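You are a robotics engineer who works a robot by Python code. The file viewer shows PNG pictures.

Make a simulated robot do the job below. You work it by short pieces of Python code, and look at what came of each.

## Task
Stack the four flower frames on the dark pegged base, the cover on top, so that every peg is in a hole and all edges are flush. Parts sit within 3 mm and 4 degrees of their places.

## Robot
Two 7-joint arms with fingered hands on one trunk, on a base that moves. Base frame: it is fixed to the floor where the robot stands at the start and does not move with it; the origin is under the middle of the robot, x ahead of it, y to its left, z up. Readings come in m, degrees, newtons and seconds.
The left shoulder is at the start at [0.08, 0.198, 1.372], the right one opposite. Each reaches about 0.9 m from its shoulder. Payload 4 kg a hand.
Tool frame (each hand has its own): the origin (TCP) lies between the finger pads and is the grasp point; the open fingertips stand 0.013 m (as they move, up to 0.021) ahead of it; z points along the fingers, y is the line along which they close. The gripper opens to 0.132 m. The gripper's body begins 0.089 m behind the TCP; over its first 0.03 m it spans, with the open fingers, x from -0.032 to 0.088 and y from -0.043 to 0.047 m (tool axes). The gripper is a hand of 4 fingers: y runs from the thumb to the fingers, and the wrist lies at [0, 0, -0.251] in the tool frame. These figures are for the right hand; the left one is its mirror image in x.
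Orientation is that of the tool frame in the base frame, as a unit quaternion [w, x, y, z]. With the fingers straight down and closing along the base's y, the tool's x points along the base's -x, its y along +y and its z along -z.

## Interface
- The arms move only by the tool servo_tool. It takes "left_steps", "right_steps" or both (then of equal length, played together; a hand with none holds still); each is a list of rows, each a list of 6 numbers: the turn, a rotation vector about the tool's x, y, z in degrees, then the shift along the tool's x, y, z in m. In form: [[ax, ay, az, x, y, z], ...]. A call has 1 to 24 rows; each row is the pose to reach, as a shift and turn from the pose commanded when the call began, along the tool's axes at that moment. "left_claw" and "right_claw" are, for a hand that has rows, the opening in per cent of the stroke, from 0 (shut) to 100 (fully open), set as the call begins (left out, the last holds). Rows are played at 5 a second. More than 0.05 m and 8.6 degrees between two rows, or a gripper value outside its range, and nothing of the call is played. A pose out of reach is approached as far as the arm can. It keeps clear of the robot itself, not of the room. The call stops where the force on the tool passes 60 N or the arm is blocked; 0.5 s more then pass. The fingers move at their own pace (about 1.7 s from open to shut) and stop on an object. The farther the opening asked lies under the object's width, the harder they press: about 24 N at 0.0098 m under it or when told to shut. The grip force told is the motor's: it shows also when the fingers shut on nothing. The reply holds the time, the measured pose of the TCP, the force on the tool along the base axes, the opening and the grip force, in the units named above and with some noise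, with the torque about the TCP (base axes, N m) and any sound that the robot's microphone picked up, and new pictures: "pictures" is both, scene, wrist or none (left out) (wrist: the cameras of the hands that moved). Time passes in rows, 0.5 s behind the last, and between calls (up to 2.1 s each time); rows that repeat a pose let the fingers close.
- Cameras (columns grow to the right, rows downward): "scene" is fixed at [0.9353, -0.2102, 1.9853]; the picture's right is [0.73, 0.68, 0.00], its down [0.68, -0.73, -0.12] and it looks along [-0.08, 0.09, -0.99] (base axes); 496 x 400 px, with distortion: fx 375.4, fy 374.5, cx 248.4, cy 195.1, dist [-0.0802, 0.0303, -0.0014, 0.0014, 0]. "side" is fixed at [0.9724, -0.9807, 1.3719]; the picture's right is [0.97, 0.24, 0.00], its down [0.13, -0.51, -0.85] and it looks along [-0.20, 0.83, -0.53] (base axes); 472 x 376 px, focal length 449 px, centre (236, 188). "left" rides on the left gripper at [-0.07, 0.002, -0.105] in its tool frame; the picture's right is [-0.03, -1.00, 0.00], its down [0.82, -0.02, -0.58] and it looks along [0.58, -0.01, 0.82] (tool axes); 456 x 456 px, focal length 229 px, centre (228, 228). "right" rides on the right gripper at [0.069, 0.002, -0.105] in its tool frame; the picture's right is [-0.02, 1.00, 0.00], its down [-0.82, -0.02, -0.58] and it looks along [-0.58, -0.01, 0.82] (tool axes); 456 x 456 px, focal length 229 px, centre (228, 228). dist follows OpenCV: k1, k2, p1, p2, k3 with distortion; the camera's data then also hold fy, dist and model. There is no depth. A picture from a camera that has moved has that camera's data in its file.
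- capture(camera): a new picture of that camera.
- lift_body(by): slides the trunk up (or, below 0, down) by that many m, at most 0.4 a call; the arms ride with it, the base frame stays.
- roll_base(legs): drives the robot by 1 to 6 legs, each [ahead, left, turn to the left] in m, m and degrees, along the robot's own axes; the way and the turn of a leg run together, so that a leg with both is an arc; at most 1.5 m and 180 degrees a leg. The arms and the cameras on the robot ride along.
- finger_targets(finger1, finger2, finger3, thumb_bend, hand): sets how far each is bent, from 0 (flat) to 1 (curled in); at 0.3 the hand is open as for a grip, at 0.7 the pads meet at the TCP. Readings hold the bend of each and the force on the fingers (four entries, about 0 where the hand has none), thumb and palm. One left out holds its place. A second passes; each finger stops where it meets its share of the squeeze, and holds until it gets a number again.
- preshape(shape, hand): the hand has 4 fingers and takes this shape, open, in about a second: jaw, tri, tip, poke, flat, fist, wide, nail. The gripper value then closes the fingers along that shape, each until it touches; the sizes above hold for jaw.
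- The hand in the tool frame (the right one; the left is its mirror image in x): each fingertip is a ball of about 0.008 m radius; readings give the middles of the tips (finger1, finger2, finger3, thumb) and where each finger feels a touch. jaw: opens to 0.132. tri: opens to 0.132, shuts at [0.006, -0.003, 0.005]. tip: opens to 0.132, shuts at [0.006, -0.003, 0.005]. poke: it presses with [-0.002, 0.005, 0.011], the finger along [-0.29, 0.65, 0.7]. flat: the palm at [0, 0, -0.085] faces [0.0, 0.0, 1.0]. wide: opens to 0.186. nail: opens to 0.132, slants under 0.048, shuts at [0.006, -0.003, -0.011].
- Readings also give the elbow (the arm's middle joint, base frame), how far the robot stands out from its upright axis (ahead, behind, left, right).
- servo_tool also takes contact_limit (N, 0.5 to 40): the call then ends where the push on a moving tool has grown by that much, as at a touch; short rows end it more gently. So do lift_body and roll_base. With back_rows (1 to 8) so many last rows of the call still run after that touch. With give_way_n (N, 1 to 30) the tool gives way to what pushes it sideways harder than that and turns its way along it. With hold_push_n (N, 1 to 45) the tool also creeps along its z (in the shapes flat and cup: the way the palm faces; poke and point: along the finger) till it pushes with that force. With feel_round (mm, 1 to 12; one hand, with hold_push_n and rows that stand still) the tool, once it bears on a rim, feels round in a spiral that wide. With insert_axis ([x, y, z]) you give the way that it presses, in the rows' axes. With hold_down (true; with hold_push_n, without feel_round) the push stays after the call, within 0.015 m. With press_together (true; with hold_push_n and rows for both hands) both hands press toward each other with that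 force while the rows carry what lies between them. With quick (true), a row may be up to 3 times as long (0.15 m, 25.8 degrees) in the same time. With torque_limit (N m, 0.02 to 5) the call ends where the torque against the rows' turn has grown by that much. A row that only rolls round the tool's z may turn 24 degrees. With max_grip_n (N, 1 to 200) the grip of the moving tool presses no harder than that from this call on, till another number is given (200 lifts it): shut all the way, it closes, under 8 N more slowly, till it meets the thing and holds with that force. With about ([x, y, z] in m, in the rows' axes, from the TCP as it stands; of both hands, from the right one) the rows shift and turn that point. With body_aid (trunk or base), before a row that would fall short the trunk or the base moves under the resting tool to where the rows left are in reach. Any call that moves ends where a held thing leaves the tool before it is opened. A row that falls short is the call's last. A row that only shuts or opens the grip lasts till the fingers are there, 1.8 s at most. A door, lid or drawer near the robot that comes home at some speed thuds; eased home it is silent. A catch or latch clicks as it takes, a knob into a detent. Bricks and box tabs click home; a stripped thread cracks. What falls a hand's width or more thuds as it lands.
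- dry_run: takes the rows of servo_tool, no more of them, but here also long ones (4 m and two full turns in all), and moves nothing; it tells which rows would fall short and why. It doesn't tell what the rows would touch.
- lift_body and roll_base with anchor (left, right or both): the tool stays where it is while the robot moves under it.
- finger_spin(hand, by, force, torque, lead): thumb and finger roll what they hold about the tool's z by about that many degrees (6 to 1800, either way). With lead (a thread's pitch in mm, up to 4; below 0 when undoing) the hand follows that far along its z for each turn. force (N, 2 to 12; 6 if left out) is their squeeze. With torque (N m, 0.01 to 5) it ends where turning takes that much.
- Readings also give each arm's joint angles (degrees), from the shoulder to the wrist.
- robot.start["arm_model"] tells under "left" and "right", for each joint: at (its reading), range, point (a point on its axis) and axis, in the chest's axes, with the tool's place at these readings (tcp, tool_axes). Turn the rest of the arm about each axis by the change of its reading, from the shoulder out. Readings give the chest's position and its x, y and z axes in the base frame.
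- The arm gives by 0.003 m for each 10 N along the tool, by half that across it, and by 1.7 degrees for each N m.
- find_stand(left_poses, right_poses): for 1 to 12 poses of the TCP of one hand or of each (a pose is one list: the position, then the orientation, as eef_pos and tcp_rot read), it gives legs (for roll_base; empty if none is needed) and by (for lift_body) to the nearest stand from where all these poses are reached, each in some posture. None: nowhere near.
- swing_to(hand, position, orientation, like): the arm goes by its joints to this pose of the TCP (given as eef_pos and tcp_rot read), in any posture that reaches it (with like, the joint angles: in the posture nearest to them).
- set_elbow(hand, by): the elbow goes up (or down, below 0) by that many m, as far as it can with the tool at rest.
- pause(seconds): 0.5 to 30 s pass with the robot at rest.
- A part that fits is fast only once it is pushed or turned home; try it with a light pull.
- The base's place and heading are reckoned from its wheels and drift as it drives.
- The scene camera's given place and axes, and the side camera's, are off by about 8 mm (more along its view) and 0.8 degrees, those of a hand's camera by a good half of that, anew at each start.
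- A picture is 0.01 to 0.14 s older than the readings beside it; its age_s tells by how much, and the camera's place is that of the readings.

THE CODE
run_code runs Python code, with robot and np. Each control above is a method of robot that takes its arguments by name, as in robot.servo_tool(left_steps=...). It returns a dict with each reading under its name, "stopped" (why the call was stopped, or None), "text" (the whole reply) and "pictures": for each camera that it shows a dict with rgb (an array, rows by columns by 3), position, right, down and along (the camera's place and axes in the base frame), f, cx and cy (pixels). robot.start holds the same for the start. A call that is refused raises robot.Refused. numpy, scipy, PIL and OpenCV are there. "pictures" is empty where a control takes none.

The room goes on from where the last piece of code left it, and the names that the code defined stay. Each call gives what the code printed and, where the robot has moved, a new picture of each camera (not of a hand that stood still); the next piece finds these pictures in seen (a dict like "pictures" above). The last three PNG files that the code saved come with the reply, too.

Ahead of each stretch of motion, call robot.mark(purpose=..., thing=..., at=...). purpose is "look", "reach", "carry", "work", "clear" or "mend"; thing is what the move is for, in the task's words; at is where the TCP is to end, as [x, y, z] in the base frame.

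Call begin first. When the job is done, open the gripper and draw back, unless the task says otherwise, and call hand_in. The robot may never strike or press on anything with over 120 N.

Request:
begin()

```text
The code runs in /workdir/runs/start0.
clock: 0.0
left_eef_pos: [0.5469, 0.0825, 0.9872]
left_tcp_rot: [0.001, -0.001, 1.0, -0.001]
left_contact_force: [0.2, -0.8, 0.3]
left_ft_torque: [0.01, -0.01, 0.01]
left_grip_width: 0.1319
left_gripper_force: 0.0
left_shape: jaw
left_bend: [0.3, 0.3, 0.3, 0.3]
left_finger forces: [0.0, 0.0, 0.1, 0.1, 0.0, 0.1]
left_fingertips: [[-0.0173, 0.0738, 0.0056], [0.0174, 0.0746, 0.005], [0.018, -0.0741, 0.0046], [-0.0184, -0.0739, 0.0053]]
left_joint angles: [-13.9, 14.2, 35.6, 68.1, 106.7, 163.0, -149.4]
left_elbow: [0.2667, 0.1477, 1.1277]
right_eef_pos: [0.3928, -0.2382, 1.0292]
right_tcp_rot: [0.0, 0.0, 1.0, 0.0]
right_contact_force: [-0.3, -0.2, -0.7]
right_ft_torque: [0.02, -0.03, 0.02]
right_grip_width: 0.1321
right_gripper_force: 0.0
right_shape: jaw
right_bend: [0.3, 0.3, 0.3, 0.3]
right_finger forces: [0.1, 0.1, 0.0, 0.0, 0.0, 0.0]
right_fingertips: [[0.0182, 0.0739, 0.005], [-0.0183, 0.0744, 0.0047], [-0.0181, -0.0742, 0.005], [0.0177, -0.0738, 0.0057]]
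right_joint angles: [7.4, -47.0, 95.1, 69.7, 106.8, 162.8, 9.4]
right_elbow: [0.1065, -0.2026, 1.1688]
trunk travel left (down, up): [-0.781, 0.059]
robot x, y, heading: [0.0015, 0.0001, 0.1]
stands out: [0.642, 0.275, 0.279, 0.321]
chest position: [0.0029, -0.0008, 1.3712]
chest axes: [[1.0, 0.0, -0.002], [0.0, 1.0, 0.0004], [0.002, -0.0004, 1.0]]
at 0 s; pictures: scene, right, left, side
```

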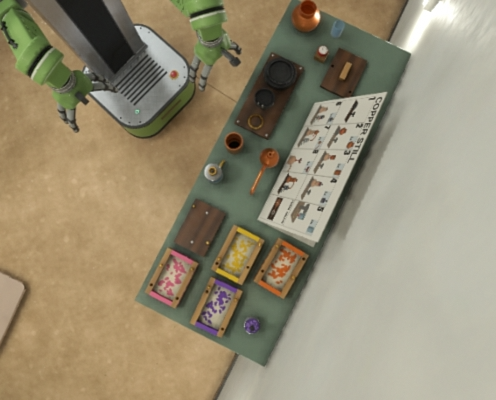

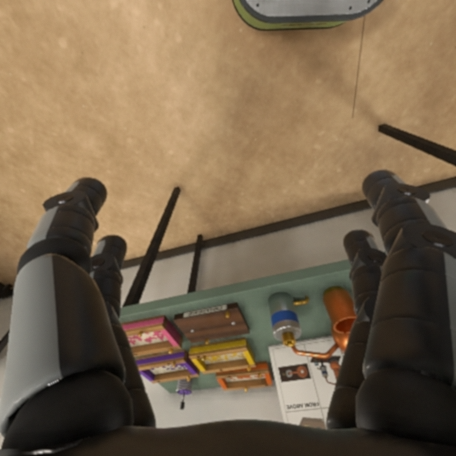

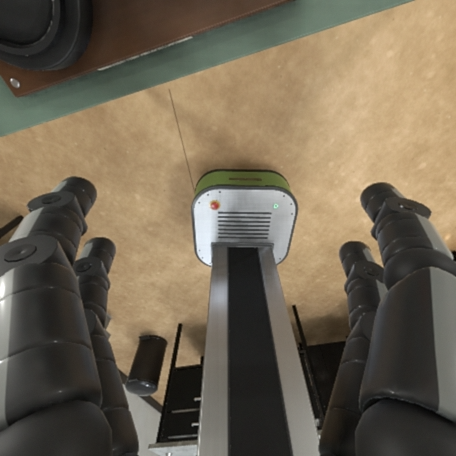

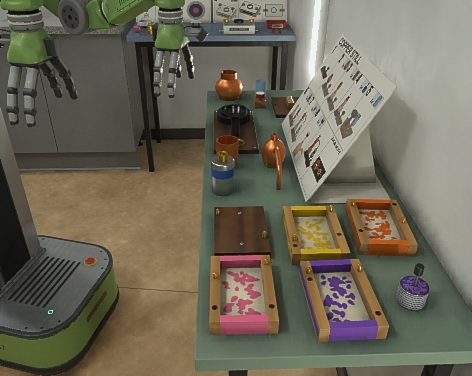

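```python
import cv2, numpy as np
from PIL import Image
S=robot.start
print(S.keys())
P=S['pictures']
for k,v in P.items():
    print(k,{a:(b if a!='rgb' else b.shape) for a,b in v.items()})
def crop(img,x0,y0,x1,y1,s,name):
    c=img[y0:y1,x0:x1]
    c=cv2.resize(c,None,fx=s,fy=s,interpolation=cv2.INTER_CUBIC)
    Image.fromarray(c).save(name)
crop(P['scene']['rgb'],130,180,330,370,5,'a.png')
crop(P['side']['rgb'],190,180,450,360,4,'b.png')
crop(P['scene']['rgb'],230,0,420,250,4,'c.png')
print(S['arm_model'])
```

```text
dict_keys(['stopped', 'text', 'clock', 'left_eef_pos', 'left_tcp_rot', 'left_contact_force', 'left_ft_torque', 'left_grip_width', 'left_gripper_force', 'left_shape', 'left_bend', 'left_finger forces', 'left_fingertips', 'left_joint angles', 'left_elbow', 'right_eef_pos', 'right_tcp_rot', 'right_contact_force', 'right_ft_torque', 'right_grip_width', 'right_gripper_force', 'right_shape', 'right_bend', 'right_finger forces', 'right_fingertips', 'right_joint angles', 'right_elbow', 'trunk travel left (down, up)', 'robot x, y, heading', 'stands out', 'chest position', 'chest axes', 'pictures', 'arm_model'])
scene {'position': array([ 0.9353, -0.2102,  1.9853]), 'right': array([0.7312, 0.6821, 0.    ]), 'down': array([ 0.6775, -0.7262, -0.1165]), 'along': array([-0.0794,  0.0852, -0.9932]), 'f': 375.4, 'cx': 248.4, 'cy': 195.1, 'fy': 374.5, 'dist': array([-0.0802,  0.0303, -0.0014,  0.0014,  0.    ]), 'model': 'radial', 'age_s': 0.045, 'rgb': (400, 496, 3)}
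right {'position': array([ 0.3233, -0.2378,  1.1357]), 'right': array([ 0.0246,  0.9997, -0.0015]), 'down': array([ 0.8166, -0.0192,  0.5768]), 'along': array([ 0.5766, -0.0154, -0.8169]), 'f': 229.4, 'cx': 228.0, 'cy': 228.0, 'age_s': 0.034, 'rgb': (456, 456, 3)}
left {'position': array([0.6161, 0.0839, 1.0916]), 'right': array([ 0.0259, -0.9997, -0.001 ]), 'down': array([-0.8153, -0.0217,  0.5786]), 'along': array([-0.5784, -0.0142, -0.8156]), 'f': 229.4, 'cx': 228.0, 'cy': 228.0, 'age_s': 0.034, 'rgb': (456, 456, 3)}
side {'position': array([ 0.9724, -0.9807,  1.3719]), 'right': array([0.9708, 0.24  , 0.    ]), 'down': array([ 0.1261, -0.5102, -0.8507]), 'along': array([-0.2042,  0.8259, -0.5256]), 'f': 449.1, 'cx': 236.0, 'cy': 188.0, 'age_s': 0.032, 'rgb': (376, 472, 3)}
{'left': {'at': [-13.91, 14.19, 35.63, 68.08, 106.66, 162.99, -149.44], 'range': [[-107.0, 107.0], [-66.0, 124.0], [-26.0, 95.0], [2.0, 147.0], [-164.0, 164.0], [-164.0, 164.0], [-172.0, 172.0]], 'point': [[0.0771, 0.1981, 0.1003], [0.0773, 0.1981, 0.0002], [0.1176, 0.1881, -0.1625], [0.2648, 0.1517, -0.2431], [0.3649, 0.1269, -0.229], [0.5427, 0.0828, -0.1316], [0.543, 0.0828, -0.2016]], 'axis': [[-0.002, 0.0004, 1.0], [-0.2404, -0.9707, -0.0001], [-0.2404, -0.9707, -0.0001], [-0.2404, -0.9707, -0.0001], [-0.857, 0.2123, -0.4696], [-0.7472, 0.4407, 0.4975], [-0.0031, 0.0008, 1.0]], 'slides': [False, False, False, False, False, False, False], 'tcp': [0.5435, 0.0826, -0.3829], 'tool_axes': [[-1.0, 0.0, -0.003], [0.0, 1.0, -0.0008], [0.0031, -0.0008, -1.0]]}, 'right': {'at': [7.36, -47.0, 95.12, 69.73, 106.82, 162.79, 9.44], 'range': [[-107.0, 107.0], [-66.0, 124.0], [-26.0, 95.0], [2.0, 147.0], [-164.0, 164.0], [-164.0, 164.0], [-172.0, 172.0]], 'point': [[0.0771, -0.1969, 0.1004], [0.0773, -0.197, 0.0004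], [-0.0443, -0.1813, -0.1144], [0.1038, -0.2004, -0.1994], [0.206, -0.2136, -0.1854], [0.3878, -0.2371, -0.0881], [0.388, -0.2371, -0.1581]], 'axis': [[0.002, -0.0004, -1.0], [-0.128, -0.9918, 0.0002], [-0.128, -0.9918, 0.0002], [-0.128, -0.9918, 0.0002], [0.876, -0.113, 0.469], [0.8557, 0.1421, -0.4976], [0.0032, -0.0008, -1.0]], 'slides': [False, False, False, False, False, False, False], 'tcp': [0.3886, -0.2373, -0.3395], 'tool_axes': [[-1.0, -0.0006, -0.0032], [-0.0006, 1.0, -0.0008], [0.0032, -0.0008, -1.0]]}}
at 0 s; pictures: a.png, b.png, c.png
```

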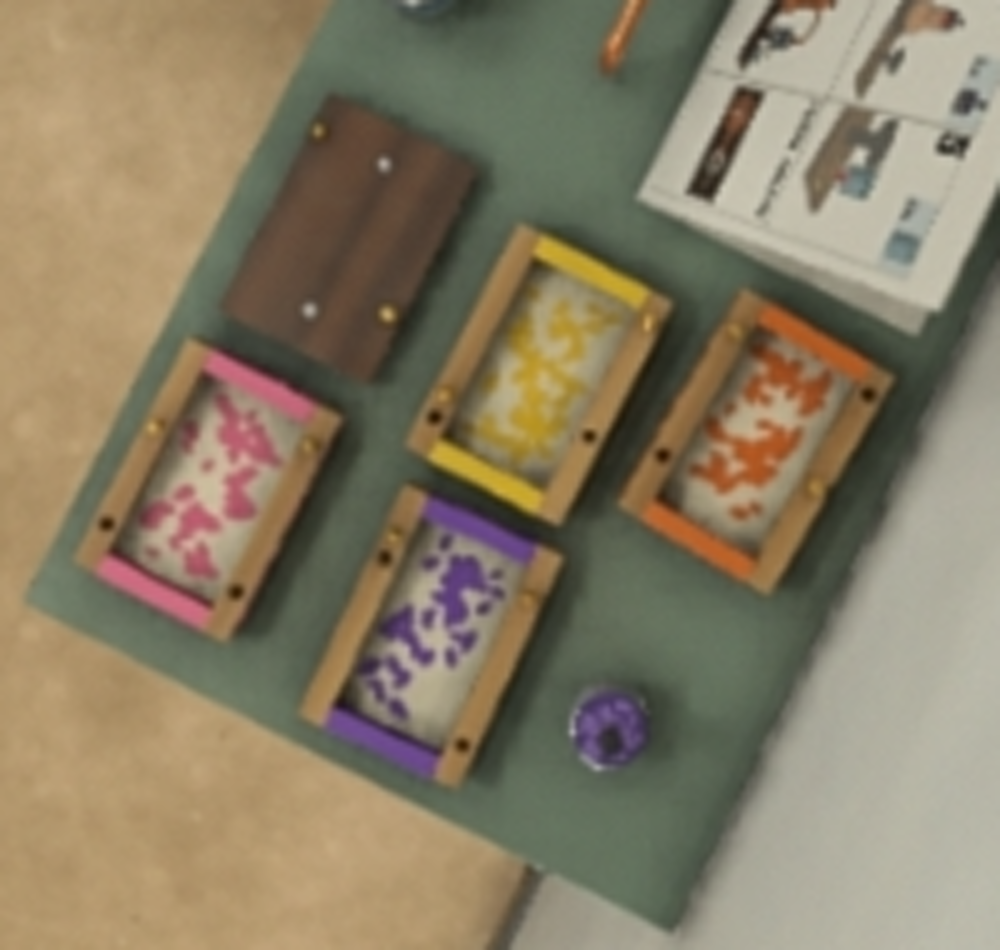

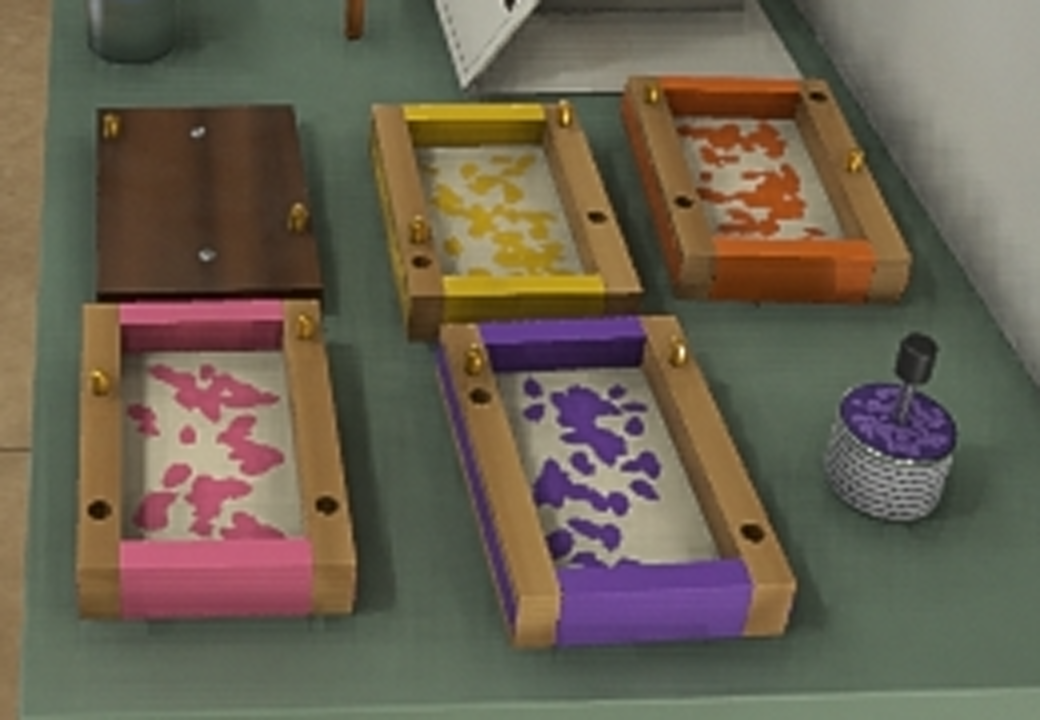

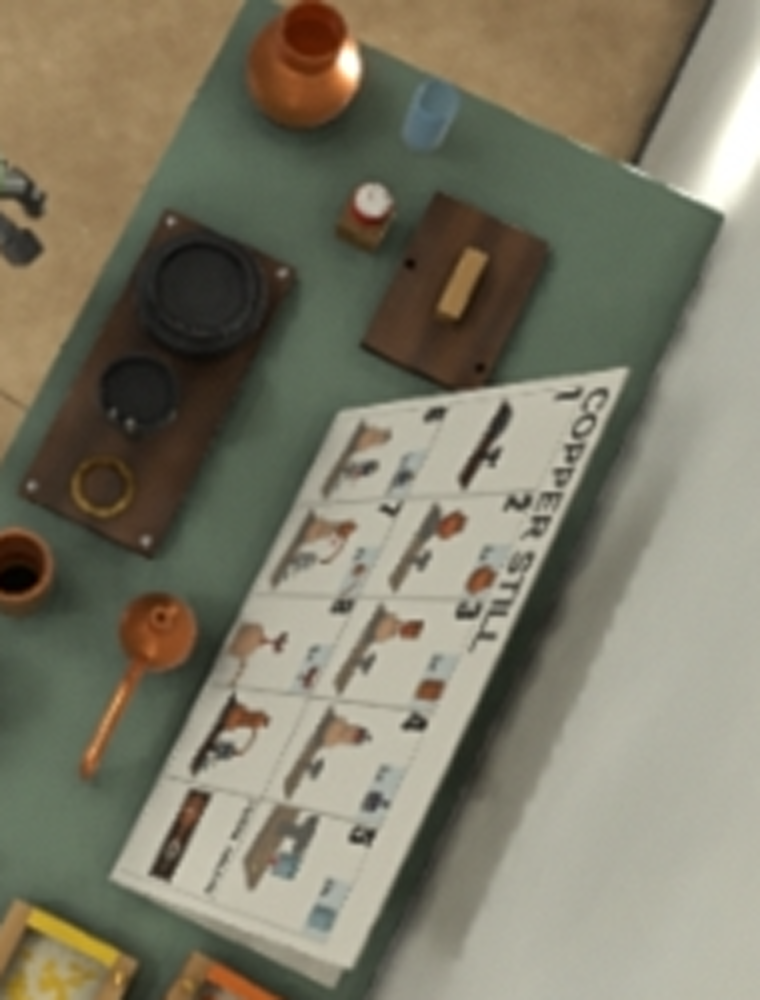

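```python
def avg(cam,n=12):
    acc=None
    for i in range(n):
        r=robot.capture(camera=cam)
        p=r['pictures'][cam]
        acc=p['rgb'].astype(float) if acc is None else acc+p['rgb']
    q=dict(p); q['rgb']=np.clip(acc/n,0,255)
    return q
A0={c:avg(c) for c in ['scene','side','right']}
def crop(img,x0,y0,x1,y1,s,name,gamma=1.0,grid=0):
    c=np.asarray(img,np.float32)[y0:y1,x0:x1]
    c=cv2.resize(c,None,fx=s,fy=s,interpolation=cv2.INTER_CUBIC)
    c=(255*(np.clip(c,0,255)/255)**gamma).astype(np.uint8).copy()
    if grid:
        for x in range((x0//grid+1)*grid,x1,grid):
            X=int((x-x0+.5)*s); cv2.line(c,(X,0),(X,8),(255,255,0),1); cv2.putText(c,str(x),(X-12,20),0,0.4,(255,255,0),1)
        for y in range((y0//grid+1)*grid,y1,grid):
            Y=int((y-y0+.5)*s); cv2.line(c,(0,Y),(8,Y),(255,255,0),1); cv2.putText(c,str(y),(10,Y+4),0,0.4,(255,255,0),1)
    Image.fromarray(c).save(name)
    return c
crop(A0['scene']['rgb'],140,190,320,345,6,'a.png',0.8,10)
crop(A0['side']['rgb'],200,190,430,350,5,'b.png',0.8,10)
crop(A0['right']['rgb'],110,280,310,420,5,'c.png',0.8,10)
print(robot.capture(camera='scene')['text'])
```

```text
taken
at 0 s; pictures: a.png, b.png, c.png
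```

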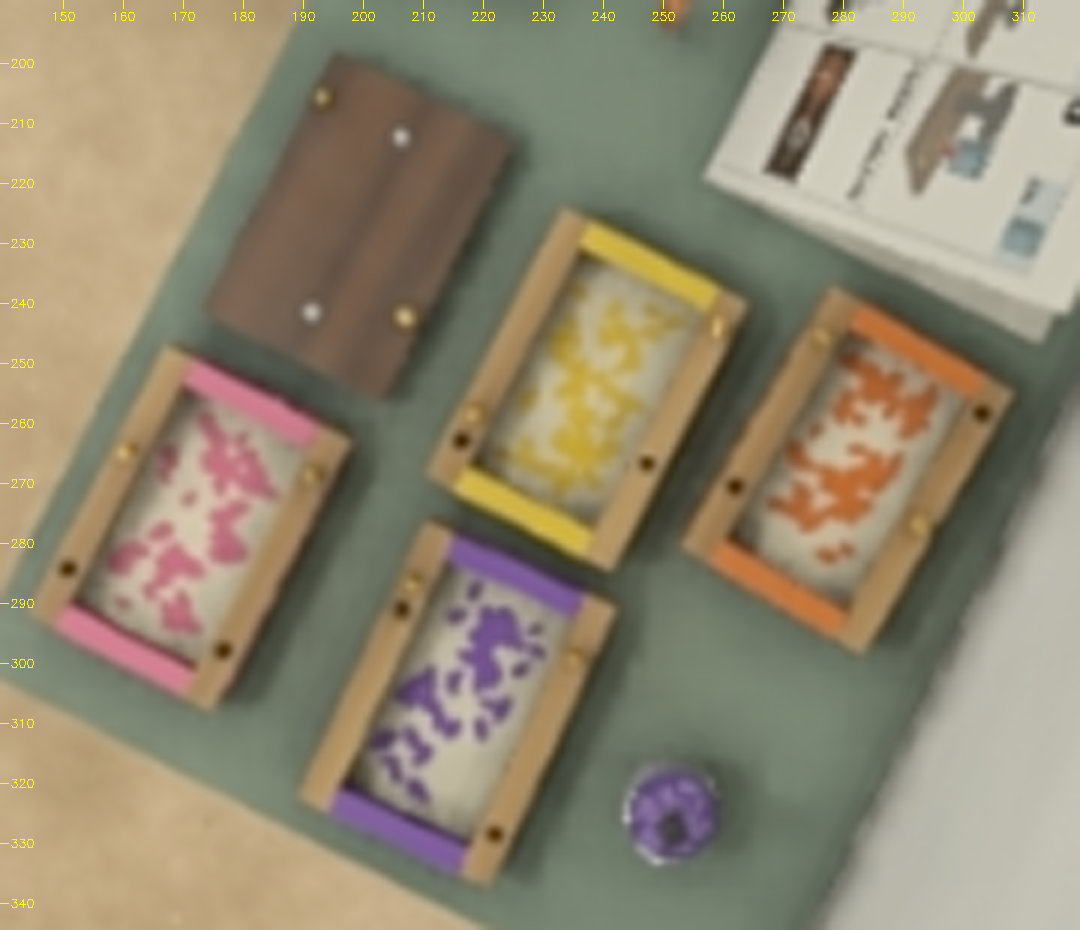

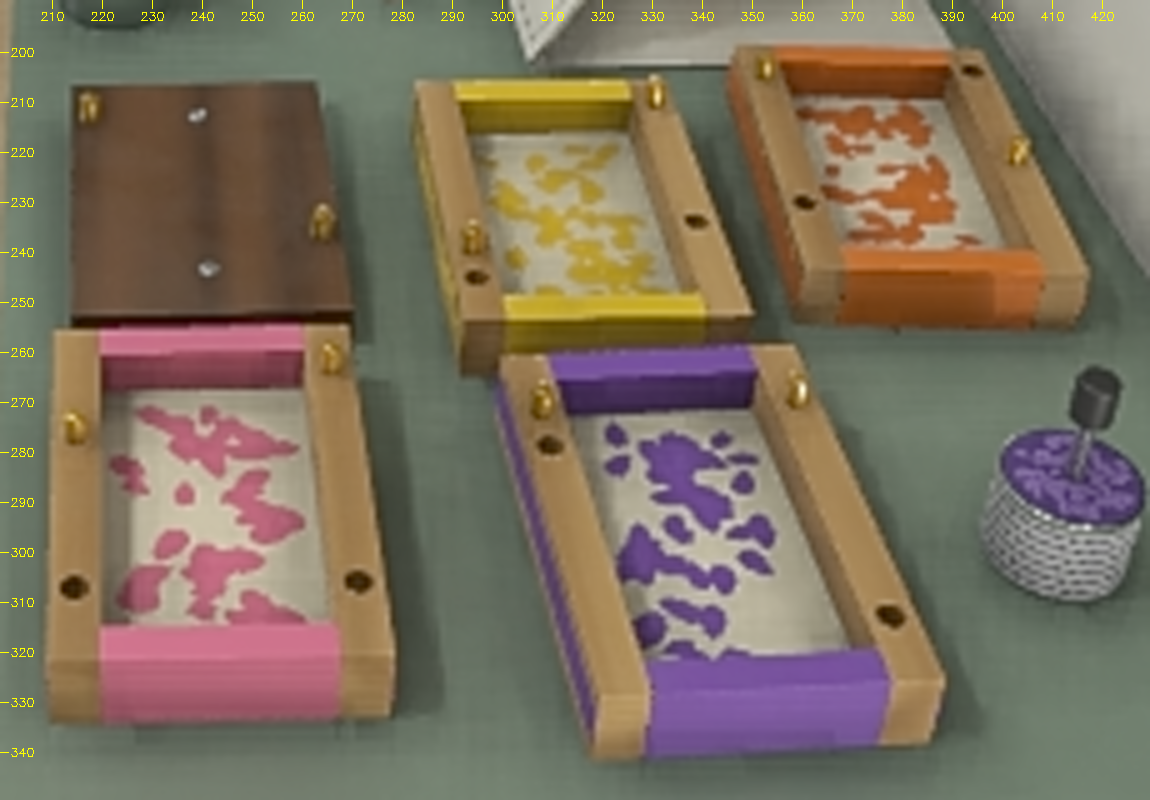

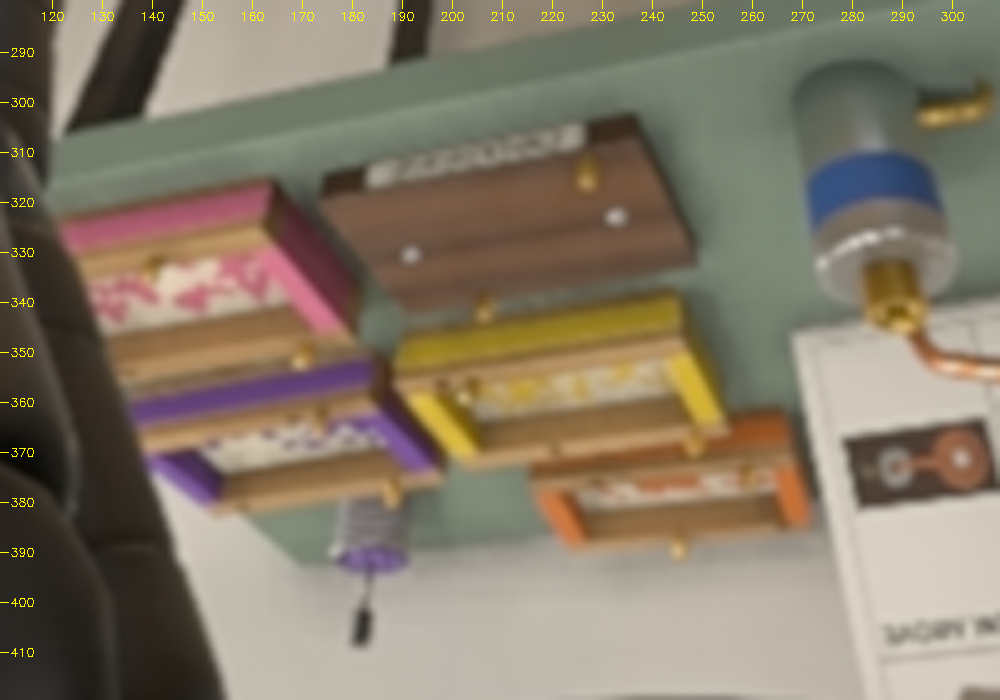

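```python
from scipy.optimize import least_squares
from scipy.spatial.transform import Rotation as Rot
def camR(c): return np.array([c['right'],c['down'],c['along']])
def proj(c,X):
    X=np.atleast_2d(X); p=(X-c['position'])@camR(c).T
    x=p[:,0]/p[:,2]; y=p[:,1]/p[:,2]
    if 'dist' in c:
        k1,k2,p1,p2,k3=c['dist']; r2=x*x+y*y; f=1+k1*r2+k2*r2*r2+k3*r2**3
        x,y=x*f+2*p1*x*y+p2*(r2+2*x*x), y*f+p1*(r2+2*y*y)+2*p2*x*y
    return np.stack([c['f']*x+c['cx'],c.get('fy',c['f'])*y+c['cy']],1)
def ray(c,uv):
    K=np.array([[c['f'],0,c['cx']],[0,c.get('fy',c['f']),c['cy']],[0,0,1]])
    p=cv2.undistortPoints(np.array(uv,float).reshape(1,1,2),K,np.array(c.get('dist',np.zeros(5)),float)).ravel()
    d=np.array([p[0],p[1],1])@camR(c); return d/np.linalg.norm(d)
def onz(c,uv,z):
    d=ray(c,uv); return c['position']+d*(z-c['position'][2])/d[2]
def tri(obs):
    Am=np.zeros((3,3));b=np.zeros(3)
    for c,uv in obs:
        d=ray(c,uv);M=np.eye(3)-np.outer(d,d);Am+=M;b+=M@c['position']
    X=np.linalg.solve(Am,b)
    return X,[np.round(proj(c,X)[0]-uv,1) for c,uv in obs]
sc=lambda X,Y:np.array([140+X/6-.5,190+Y/6-.5])
sd=lambda X,Y:np.array([200+X/5-.5,190+Y/5-.5])
rt=lambda X,Y:np.array([110+X/5-.5,280+Y/5-.5])
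pts={
'b_s1':((401,137),(197,115),(616,217)),'b_s2':((311,312),(208,268),(411,255)),
'b_c1':((335,52),(72,86),(640,138)),'b_c2':((516,145),(316,82),(697,263)),'b_c3':((385,400),(353,311),(408,312)),'b_c4':((205,308),(72,317),(322,198)),
'p_h1':((68,569),(74,587),None),'p_h2':((223,650),(358,581),None),
'p_c1':((168,343),(55,328),(266,218)),'p_c2':((352,440),(349,325),None),'p_c3':((212,712),(394,655),None),'p_c4':((33,612),(48,660),None),
'y_h1':((461,440),(476,276),(445,386)),'y_h2':((647,463),(696,221),(556,449)),
'y_c1':((566,208),(416,82),None),'y_c2':((747,303),(668,80),None),'y_c3':((610,572),(753,314),None),'y_c4':((427,474),(462,320),None),
'o_h1':((735,486),(804,202),None),'o_h2':((982,412),(972,70),None),
'o_c1':((835,286),(735,46),None),'o_c2':((1015,393),(978,49),None),'o_c3':((862,655),(1088,267),None),'o_c4':((682,546),(805,268),None),
'v_h1':((401,609),(550,445),None),'v_h2':((494,834),(890,615),None),
'v_c1':((428,519),(499,356),None),'v_c2':((617,605),(794,345),None),'v_c3':((487,886),(944,676),None),'v_c4':((299,799),(598,697),None)}
T={}
for k,(a,b,c) in pts.items():
    o=[(A0['scene'],sc(*a)),(A0['side'],sd(*b))]
    X,e=tri(o);T[k]=X
    s=''
    if c: 
        X2,e2=tri(o+[(A0['right'],rt(*c))]); s=f'{X2.round(4)} {e2}'
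    print(k,X.round(4),e,s)
```

```text
b_s1 [ 0.7905 -0.2381  0.8408] [array([1.2, 0.8]), array([-2.1, -0.4])] [ 0.7904 -0.2386  0.8408] [array([1.1, 1. ]), array([-2.2, -0.2]), array([0.3, 0.1])]
b_s2 [ 0.8181 -0.3338  0.84  ] [array([1.1, 0.8]), array([-2.2, -0.4])] [ 0.8182 -0.334   0.8404] [array([1.1, 0.9]), array([-2.1, -0.5]), array([ 0. , -0.1])]
b_c1 [ 0.7348 -0.2296  0.8406] [array([1.1, 0.7]), array([-1.8, -0.3])] [ 0.7346 -0.229   0.84  ] [array([1.2, 0.5]), array([-1.8, -0.3]), array([-0.2,  0.1])]
b_c2 [ 0.8348 -0.2012  0.84  ] [array([0.8, 0.6]), array([-1.5, -0.2])] [ 0.8343 -0.2011  0.8382] [array([0.8, 0.5]), array([-1.7,  0.4]), array([0.3, 0.6])]
b_c3 [ 0.8754 -0.3408  0.8361] [array([1. , 0.7]), array([-2. , -0.3])] [ 0.8754 -0.3416  0.8365] [array([0.8, 0.9]), array([-2.1, -0.2]), array([0.4, 0. ])]
b_c4 [ 0.7761 -0.3698  0.8368] [array([0.9, 0.6]), array([-1.8, -0.3])] [ 0.7764 -0.3696  0.8375] [array([1. , 0.6]), array([-1.6, -0.7]), array([-0.3, -0.3])]
p_h1 [ 0.818  -0.5089  0.8503] [array([0.9, 0.6]), array([-2. , -0.4])] 
p_h2 [ 0.9024 -0.4845  0.8494] [array([0.9, 0.7]), array([-2.2, -0.4])] 
p_c1 [ 0.7769 -0.3932  0.851 ] [array([1. , 0.6]), array([-2. , -0.3])] [ 0.7763 -0.3921  0.8488] [array([1.3, 0.2]), array([-2. ,  0.2]), array([-0.4,  0.4])]
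p_c2 [ 0.8778 -0.365   0.8496] [array([1. , 0.7]), array([-2. , -0.3])] 
p_c3 [ 0.9188 -0.5106  0.8487] [array([0.7, 0.6]), array([-1.8, -0.3])] 
p_c4 [ 0.8189 -0.537   0.8484] [array([0.7, 0.4]), array([-1.5, -0.3])] 
y_h1 [ 0.9179 -0.3277  0.8505] [array([1. , 0.9]), array([-2.2, -0.3])] [ 0.918  -0.3275  0.8509] [array([1.1, 0.8]), array([-2.1, -0.6]), array([-0.2, -0.2])]
y_h2 [ 0.994 -0.273  0.849] [array([1.1, 1.1]), array([-2.4, -0.3])] [ 0.9939 -0.2736  0.8491] [array([1. , 1.2]), array([-2.5, -0.1]), array([0.3, 0.1])]
y_c1 [ 0.8769 -0.2073  0.8509] [array([1.1, 0.8]), array([-1.9, -0.3])] 
y_c2 [ 0.977  -0.1805  0.8505] [array([1.3, 1.2]), array([-2.6, -0.3])] 
y_c3 [ 1.0169 -0.3249  0.85  ] [array([1., 1.]), array([-2.4, -0.3])] 
y_c4 [ 0.9166 -0.3518  0.8489] [array([0.9, 0.8]), array([-2. , -0.3])] 
o_h1 [ 1.0338 -0.2515  0.8494] [array([1.1, 1.1]), array([-2.4, -0.2])] 
o_h2 [ 1.1002 -0.1408  0.8492] [array([1.3, 1.3]), array([-2.7, -0.2])] 
o_c1 [ 1.0035 -0.1441  0.8484] [array([1.2, 1.2]), array([-2.4, -0.2])] 
o_c2 [ 1.1049 -0.1224  0.8487] [array([1., 1.]), array([-2.1, -0.1])] 
o_c3 [ 1.1357 -0.27    0.8513] [array([0.9, 1.1]), array([-2.4, -0.2])] 
o_c4 [ 1.0347 -0.2913  0.8483] [array([1.1, 1.1]), array([-2.5, -0.3])] 
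v_h1 [ 0.9535 -0.4091  0.8492] [array([1. , 0.9]), array([-2.4, -0.3])] 
v_h2 [ 1.0625 -0.4583  0.8483] [array([0.9, 1. ]), array([-2.6, -0.4])] 
v_c1 [ 0.9321 -0.3677  0.8486] [array([0.9, 0.7]), array([-1.9, -0.3])] 
v_c2 [ 1.0313 -0.3348  0.8468] [array([1.1, 1.2]), array([-2.8, -0.3])] 
v_c3 [ 1.0775 -0.4792  0.8484] [array([0.9, 1. ]), array([-2.8, -0.4])] 
v_c4 [ 0.9796 -0.5118  0.8486] [array([0.7, 0.6]), array([-1.9, -0.3])]
at 0 s; pictures: none, as the robot has not moved
```

```python
def ortho(c,center,yaw,z,W,H,res=0.0004):
    # picture: right = local u (yaw dir rotated -90), up = local v
    ex=np.array([np.cos(yaw),np.sin(yaw)]); ey=np.array([-np.sin(yaw),np.cos(yaw)])
    us=(np.arange(int(W/res))+.5)*res-W/2; vs=H/2-(np.arange(int(H/res))+.5)*res
    U,V=np.meshgrid(us,vs)
    X=np.stack([center[0]+U*ex[0]+V*ey[0],center[1]+U*ex[1]+V*ey[1],np.full_like(U,z)],-1).reshape(-1,3)
    uv=proj(c,X).reshape(*U.shape,2).astype(np.float32)
    return cv2.remap(np.asarray(c['rgb'],np.float32),uv[...,0],uv[...,1],cv2.INTER_CUBIC)
pegs_sc={'b':[(322,97),(404,317)],'p':[(125,452),(313,474)],'y':[(472,413),(716,325)],'o':[(822,335),(918,524)],'v':[(412,582),(574,657)]}
pegs_sd={'b':[(89,118),(322,233)],'p':[(75,438),(332,369)],'y':[(473,247),(656,104)],'o':[(765,77),(1019,161)],'v':[(542,413),(797,402)]}
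F0={}
for k in 'bpyov':
    z=0.839 if k=='b' else 0.849
    C=np.array([T[f'{k}_c{i}'] for i in range(1,5)])
    cen=C.mean(0); v=(C[0]+C[1]-C[2]-C[3])/2; u=(C[1]+C[2]-C[0]-C[3])/2
    yaw=np.arctan2(v[1],v[0])-np.pi/2
    ex=np.array([np.cos(yaw),np.sin(yaw)]); ey=np.array([-np.sin(yaw),np.cos(yaw)])
    loc=lambda X:(1000*np.array([(X-cen)[:2]@ex,(X-cen)[:2]@ey])).round(1)
    F0[k]=(cen,yaw)
    print(k,cen.round(4),np.degrees(yaw).round(1),np.linalg.norm(u).round(4),np.linalg.norm(v).round(4))
    if k!='b': print('   holes',[loc(T[f'{k}_h{i}']) for i in (1,2)])
    print('   pegs',[loc(onz(A0['scene'],sc(*p)+[1,.8],z+0.007)) for p in pegs_sc[k]],[loc(onz(A0['side'],sd(*p)+[-2.2,-.3],z)) for p in pegs_sd[k]])
crop(A0['scene']['rgb'],300,20,400,120,9,'a.png',0.7,10)
crop(A0['side']['rgb'],200,60,330,160,8,'b.png',0.7,10)
```

```text
b [ 0.8053 -0.2854  0.8384] 16.3 0.1037 0.1458
   pegs [array([-46.2,  49.3]), array([ 42.3, -30.8])] [array([-45.8,  51.7]), array([ 43.6, -29.6])]
p [ 0.8481 -0.4515  0.8494] 16.0 0.104 0.1506
   holes [array([-44.8, -46.9]), array([ 43.1, -46.8])]
   pegs [array([-44.9,  18.1]), array([43.7, 51.8])] [array([-45.4,  21. ]), array([43.9, 52.4])]
y [ 0.9469 -0.2661  0.8501] 15.4 0.1038 0.1498
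   holes [array([-44.3, -51.7]), array([ 43.6, -19.1])]
   pegs [array([-45.6, -36.7]), array([41.6, 58.2])] [array([-42.9, -32.7]), array([44.7, 59.5])]
o [ 1.0697 -0.2069  0.8492] 11.9 0.1035 0.1506
   holes [array([-44.4, -36.2]), array([43.5, 58.5])]
   pegs [array([-46.6,  51. ]), array([41.7, -4.7])] [array([-43.1,  51.1]), array([46.5, -5.4])]
v [ 1.0051 -0.4234  0.8481] 18.0 0.1039 0.1517
   holes [array([-44.7,  29.5]), array([ 43.8, -50.9])]
   pegs [array([-45.3,  45.2]), array([42.7, 46.1])] [array([-43.8,  45.2]), array([44.4, 44.4])]
at 0 s; pictures: a.png, b.png
```

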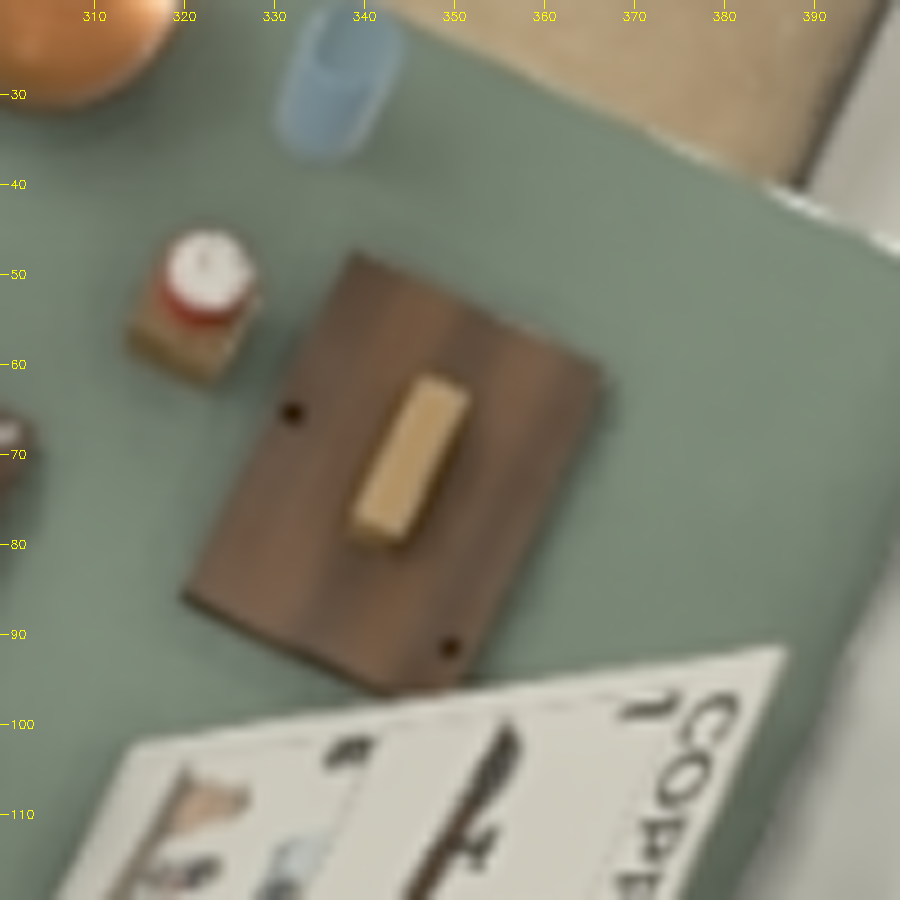

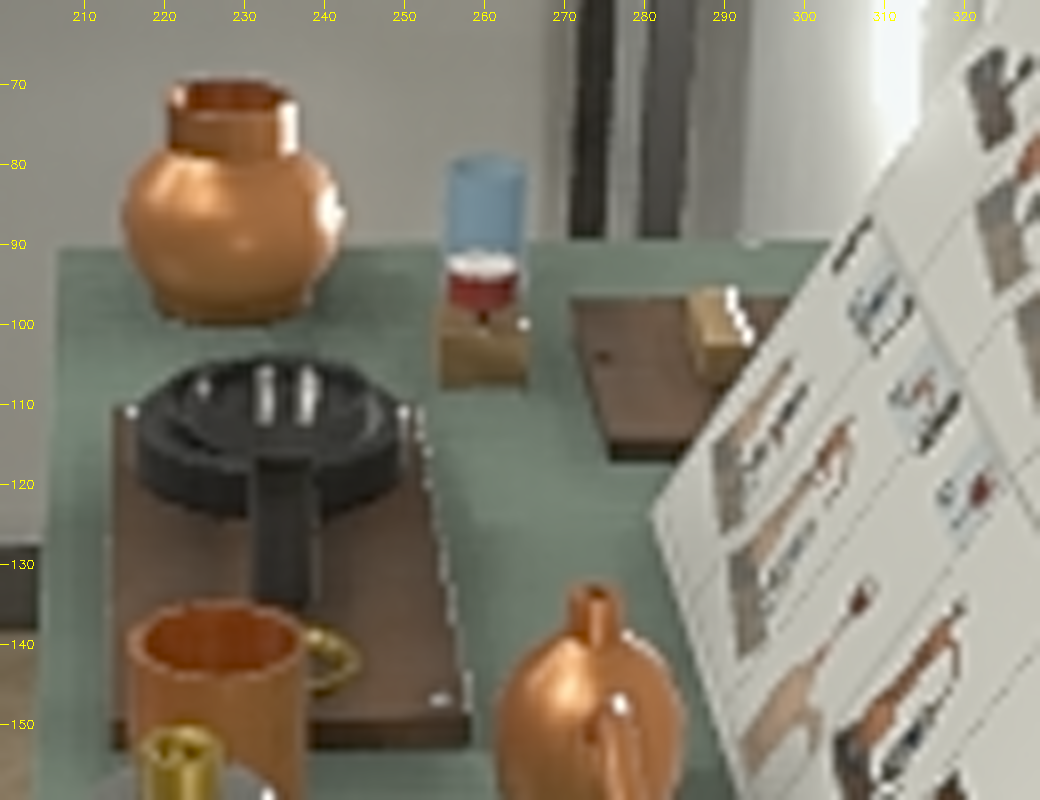

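```python
crop(A0['scene']['rgb'],0,0,496,400,2.4,'a.png',0.8,20)
crop(A0['side']['rgb'],0,0,472,376,2.5,'b.png',0.8,20)
crop(A0['right']['rgb'],0,0,456,456,2.2,'c.png',0.8,20)
```

```text
at 0 s; pictures: a.png, b.png, c.png
```

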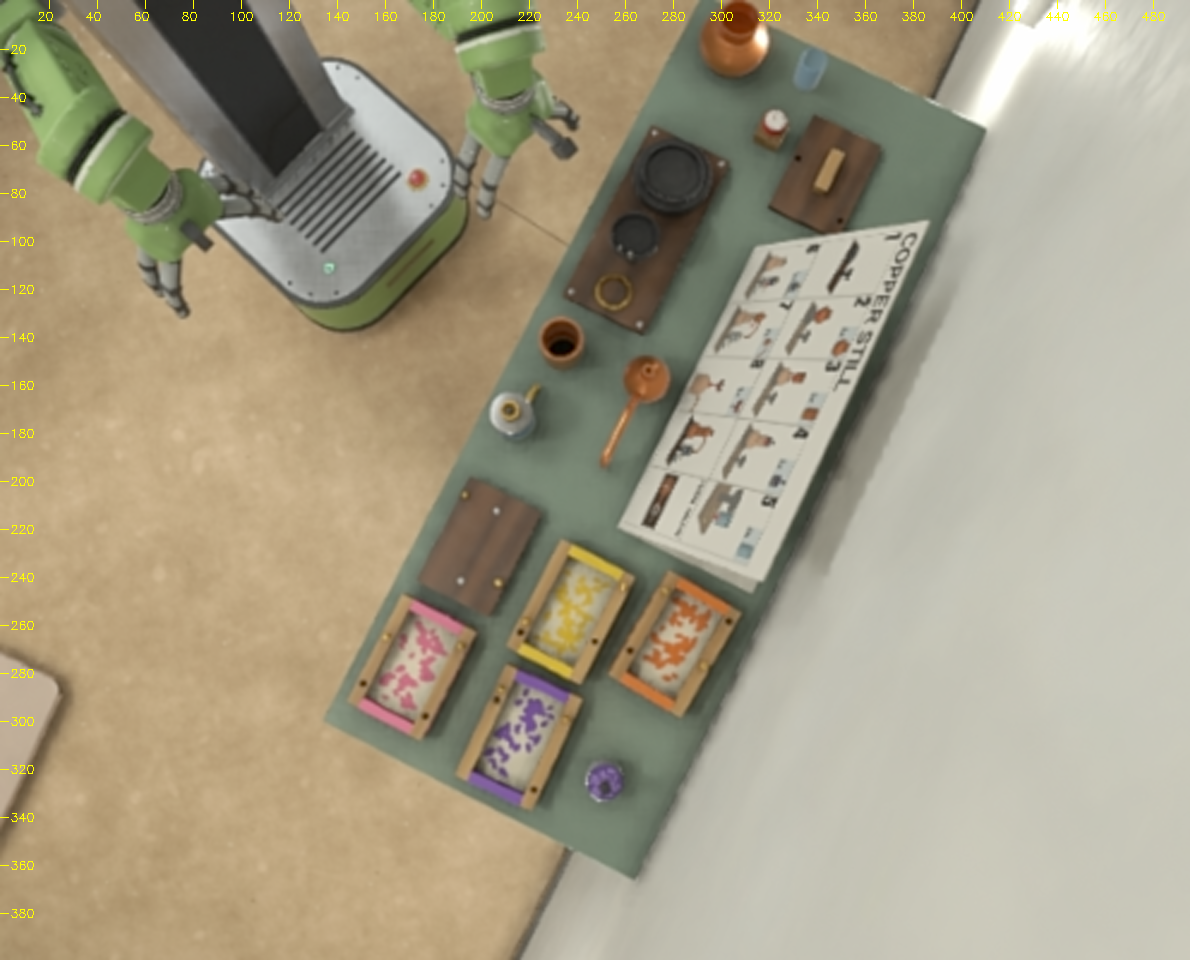

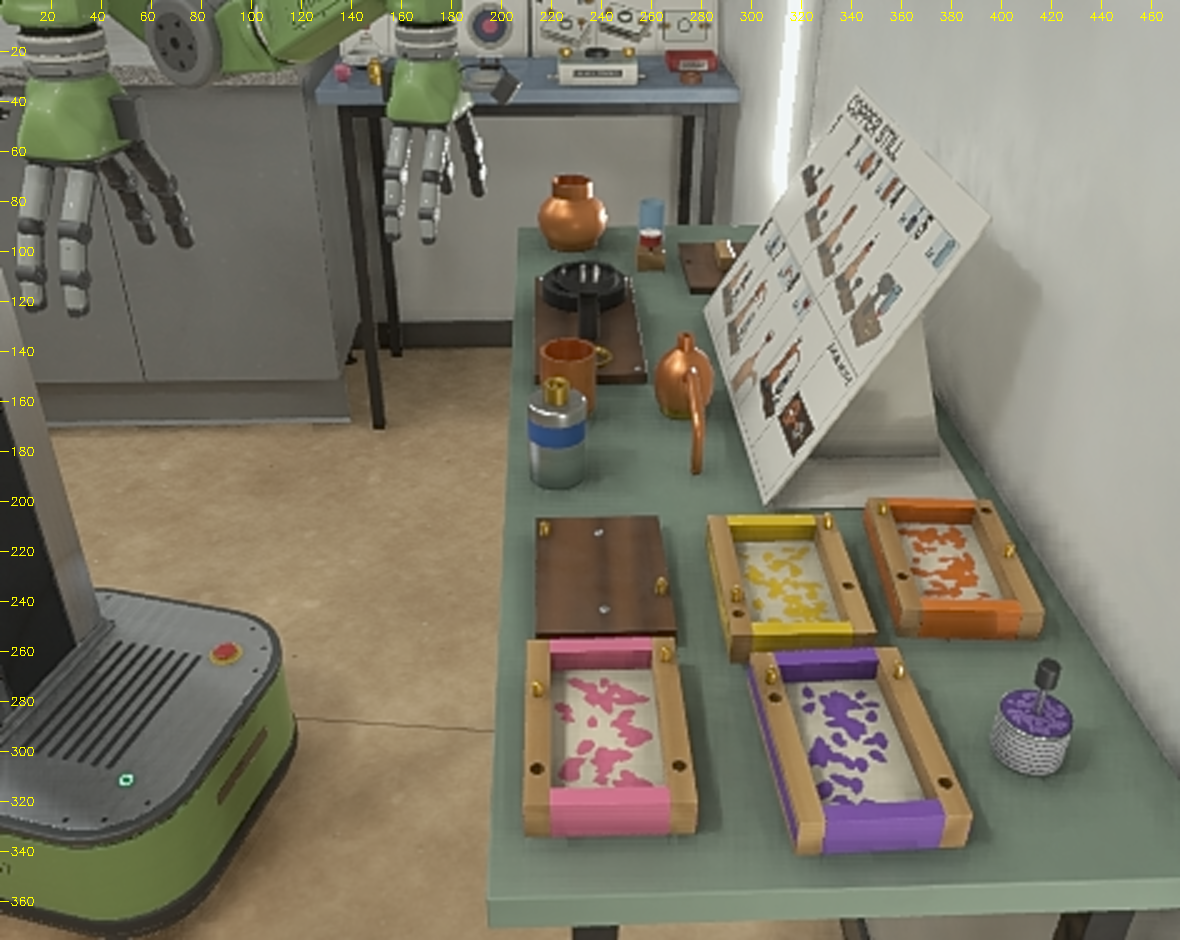

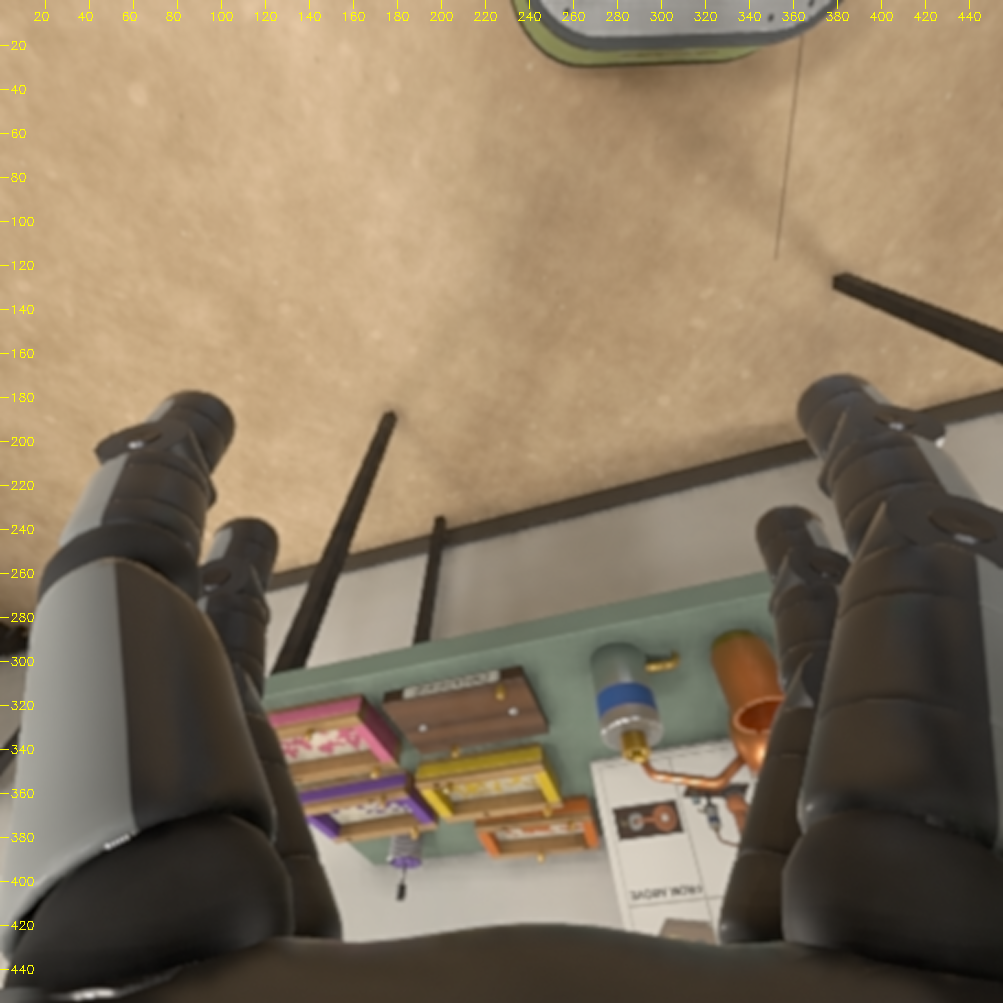

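```python
th=np.radians(16.0)
EU=np.array([np.cos(th),np.sin(th),0]);EV=np.array([-np.sin(th),np.cos(th),0])
def uvz(X): return np.array([X@EU,X@EV,X[2]])
def xyz(u,v,z): return u*EU+v*EV+np.array([0,0,z])
s1=lambda X,Y:np.array([X/2.4-.5,Y/2.4-.5]); s2=lambda X,Y:np.array([X/2.5-.5,Y/2.5-.5]); s3=lambda X,Y:np.array([X/2.2-.5,Y/2.2-.5])
for k,(a,b) in {'board_near_low':((618,526),(766,504)),'board_near_top':((763,580),(991,218)),'board_far_low':((755,247),(704,313)),'board_far_top':((929,221),(856,86)),
 'tank top':((510,410),(556,383)),'cup':((561,339),(568,350)),'head':((649,369),(686,336)),'pot':((740,14),(573,180)),'spin':((606,788),(1048,663)),'tabcorner':((324,718),(488,899)),'burner':((673,174),(585,280)),'gauge':((775,122),(651,234))}.items():
    X,e=tri([(A0['scene'],s1(*a)),(A0['side'],s2(*b))]);print(k,uvz(X).round(3),e)
c1=lambda X,Y:np.array([300+X/9-.5,20+Y/9-.5]); c2=lambda X,Y:np.array([200+X/8-.5,60+Y/8-.5])
for k,(a,b) in {'cov_fl':((355,250),(570,297)),'cov_nl':((183,590),(610,441)),'cov_h':((292,412),(603,357)),'hand_fl':((420,372),(686,288)),'hand_nl':((353,520),(703,345))}.items():
    X,e=tri([(A0['scene'],c1(*a)),(A0['side'],c2(*b))]);print(k,uvz(X).round(4),e)
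for p in [(355,250),(183,590),(606,368),(292,412),(450,648)]: print(p,uvz(onz(A0['scene'],c1(*p),0.832)).round(4))
for p in [(420,372),(472,392),(353,520),(402,545)]: print(p,uvz(onz(A0['scene'],c1(*p),0.857)).round(4))
for p in [(324,718),(637,879),(986,129),(700,0)]: print('table',uvz(onz(A0['scene'],s1(*p),0.82)).round(3))
for p in [(390,413),(440,518),(838,280)]: print('leg',uvz(onz(A0['right'],s3(*p),0.0)).round(3))
for p in [(570,66),(710,58)]: print('basefront',onz(A0['right'],s3(*p),0.05).round(3))
for p in [(62,685),(0,655),(0,850)]: print('thing',uvz(onz(A0['scene'],s1(*p),0.45)).round(3),uvz(onz(A0['scene'],s1(*p),0.8)).round(3))
for k in F0: print(k,uvz(F0[k][0]).round(4))
```

```text
board_near_low [ 0.842 -0.394  0.83 ] [array([1.5, 1.2]), array([-2.7, -0.3])]
board_near_top [ 0.995 -0.392  1.086] [array([1.4, 1.5]), array([-2.7,  0.1])]
board_far_low [0.838 0.023 0.829] [array([1.7, 1.3]), array([-2.3, -0.3])]
board_far_top [0.989 0.025 1.09 ] [array([1.7, 1.5]), array([-2.2, -0.1])]
tank top [ 0.662 -0.333  0.921] [array([1.1, 0.7]), array([-1.7, -0.3])]
cup [ 0.674 -0.223  0.901] [array([1.3, 0.9]), array([-1.8, -0.3])]
head [ 0.789 -0.209  0.907] [array([1.5, 1.1]), array([-2.2, -0.3])]
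pot [0.687 0.263 0.919] [array([2.1, 1.6]), array([-2.4, -0.5])]
spin [ 0.968 -0.682  0.896] [array([1. , 1.1]), array([-2.8, -0.2])]
tabcorner [ 0.617 -0.784  0.818] [array([1. , 0.6]), array([-2.5, -0.4])]
burner [0.698 0.051 0.862] [array([1.5, 1.1]), array([-2. , -0.4])]
gauge [0.786 0.173 0.874] [array([1.5, 1.1]), array([-1.8, -0.3])]
cov_fl [0.8281 0.2258 0.8422] [array([1.4, 1.1]), array([-1.8, -0.2])]
cov_nl [0.8285 0.0809 0.8376] [array([1.5, 1.2]), array([-2. , -0.3])]
cov_h [0.8344 0.1584 0.8416] [array([1.5, 1.2]), array([-1.9, -0.3])]
hand_fl [0.8693 0.1824 0.8614] [array([1.7, 1.3]), array([-2.1, -0.3])]
hand_nl [0.8698 0.1219 0.8599] [array([1.2, 1. ]), array([-1.6, -0.2])]
(355, 250) [0.8221 0.2332 0.832 ]
(183, 590) [0.8223 0.0849 0.832 ]
(606, 368) [0.9232 0.2341 0.832 ]
(292, 412) [0.8283 0.1649 0.832 ]
(450, 648) [0.9172 0.1095 0.832 ]
(420, 372) [0.8628 0.1865 0.857 ]
(472, 392) [0.8825 0.1882 0.857 ]
(353, 520) [0.865  0.1245 0.857 ]
(402, 545) [0.8844 0.1241 0.857 ]
table [ 0.613 -0.783  0.82 ]
table [ 1.059 -0.779  0.82 ]
table [1.044 0.334 0.82 ]
table [0.604 0.325 0.82 ]
leg [ 0.671 -0.742 -0.   ]
leg [ 1.008 -0.744  0.   ]
leg [0.674 0.283 0.   ]
basefront [ 0.219 -0.127  0.05 ]
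basefront [0.215 0.1   0.05 ]
thing [ 0.108 -1.053  0.45 ] [ 0.275 -0.918  0.8  ]
thing [-0.017 -1.062  0.45 ] [ 0.178 -0.924  0.8  ]
thing [ 0.149 -1.348  0.45 ] [ 0.307 -1.145  0.8  ]
b [ 0.6954 -0.4963  0.8384]
p [ 0.6908 -0.6677  0.8494]
y [ 0.8368 -0.5168  0.8501]
o [ 0.9712 -0.4938  0.8492]
v [ 0.8495 -0.684   0.8481]
at 0 s; pictures: none, as the robot has not moved
```

```python
AM=S['arm_model']
def fk(hand,q):
    m=AM[hand]; R=np.eye(3); t=np.zeros(3); pts=[]
    for i in range(7):
        p=np.array(m['point'][i]); a=np.array(m['axis'][i]); a=a/np.linalg.norm(a)
        pts.append(R@p+t)
        Ri=Rot.from_rotvec(a*np.radians(q[i]-m['at'][i])).as_matrix()
        t=R@(p-Ri@p)+t; R=R@Ri
    return R@np.array(m['tcp'])+t, R@np.array(m['tool_axes']).T, pts
# planar reach map: horizontal distance d, wrist drop h, tool down
m=AM['right']; P_=np.array(m['point'])
def planar(p): return np.array([(p-P_[1])[:2]@np.array([0.9918,-0.128]),p[2]-P_[1][2]])
pp=[planar(p) for p in P_]; print(np.round(pp,4))
L=[pp[2]-pp[1],pp[3]-pp[2],pp[5]-pp[3]]
fa0=np.degrees(np.arcsin(0.469))
q2,q3,q4=np.meshgrid(np.arange(-66,124.1,2),np.arange(-26,95.1,2),np.arange(2,147.1,2),indexing='ij')
a1=q2+47.0;a2=a1+q3-95.12;a3=a2+q4-69.73
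def r2(v,a): a=np.radians(a); return np.stack([v[0]*np.cos(a)-v[1]*np.sin(a),v[0]*np.sin(a)+v[1]*np.cos(a)],-1)
W=r2(L[0],a1)+r2(L[1],a2)+r2(L[2],a3); fa=fa0+a3
ok=(fa<28.5)&(fa>-80)
for h in np.arange(0.0,-0.45,-0.04):
    s=ok&(abs(W[...,1]-h)<0.004)&(W[...,0]>0)
    print(round(h,2),W[s][:,0].min().round(3),W[s][:,0].max().round(3))
```

```text
[[-2.000e-04  1.000e-01]
 [ 0.000e+00  0.000e+00]
 [-1.226e-01 -1.148e-01]
 [ 2.670e-02 -1.998e-01]
 [ 1.298e-01 -1.858e-01]
 [ 3.131e-01 -8.850e-02]
 [ 3.133e-01 -1.585e-01]]
0.0 0.455 0.647
-0.04 0.423 0.646
-0.08 0.349 0.642
-0.12 0.086 0.636
-0.16 0.073 0.627
-0.2 0.053 0.616
-0.24 0.021 0.601
-0.28 0.004 0.585
-0.32 0.001 0.565
-0.36 0.001 0.538
-0.4 0.0 0.511
-0.44 0.001 0.476
at 0 s; pictures: none, as the robot has not moved
```

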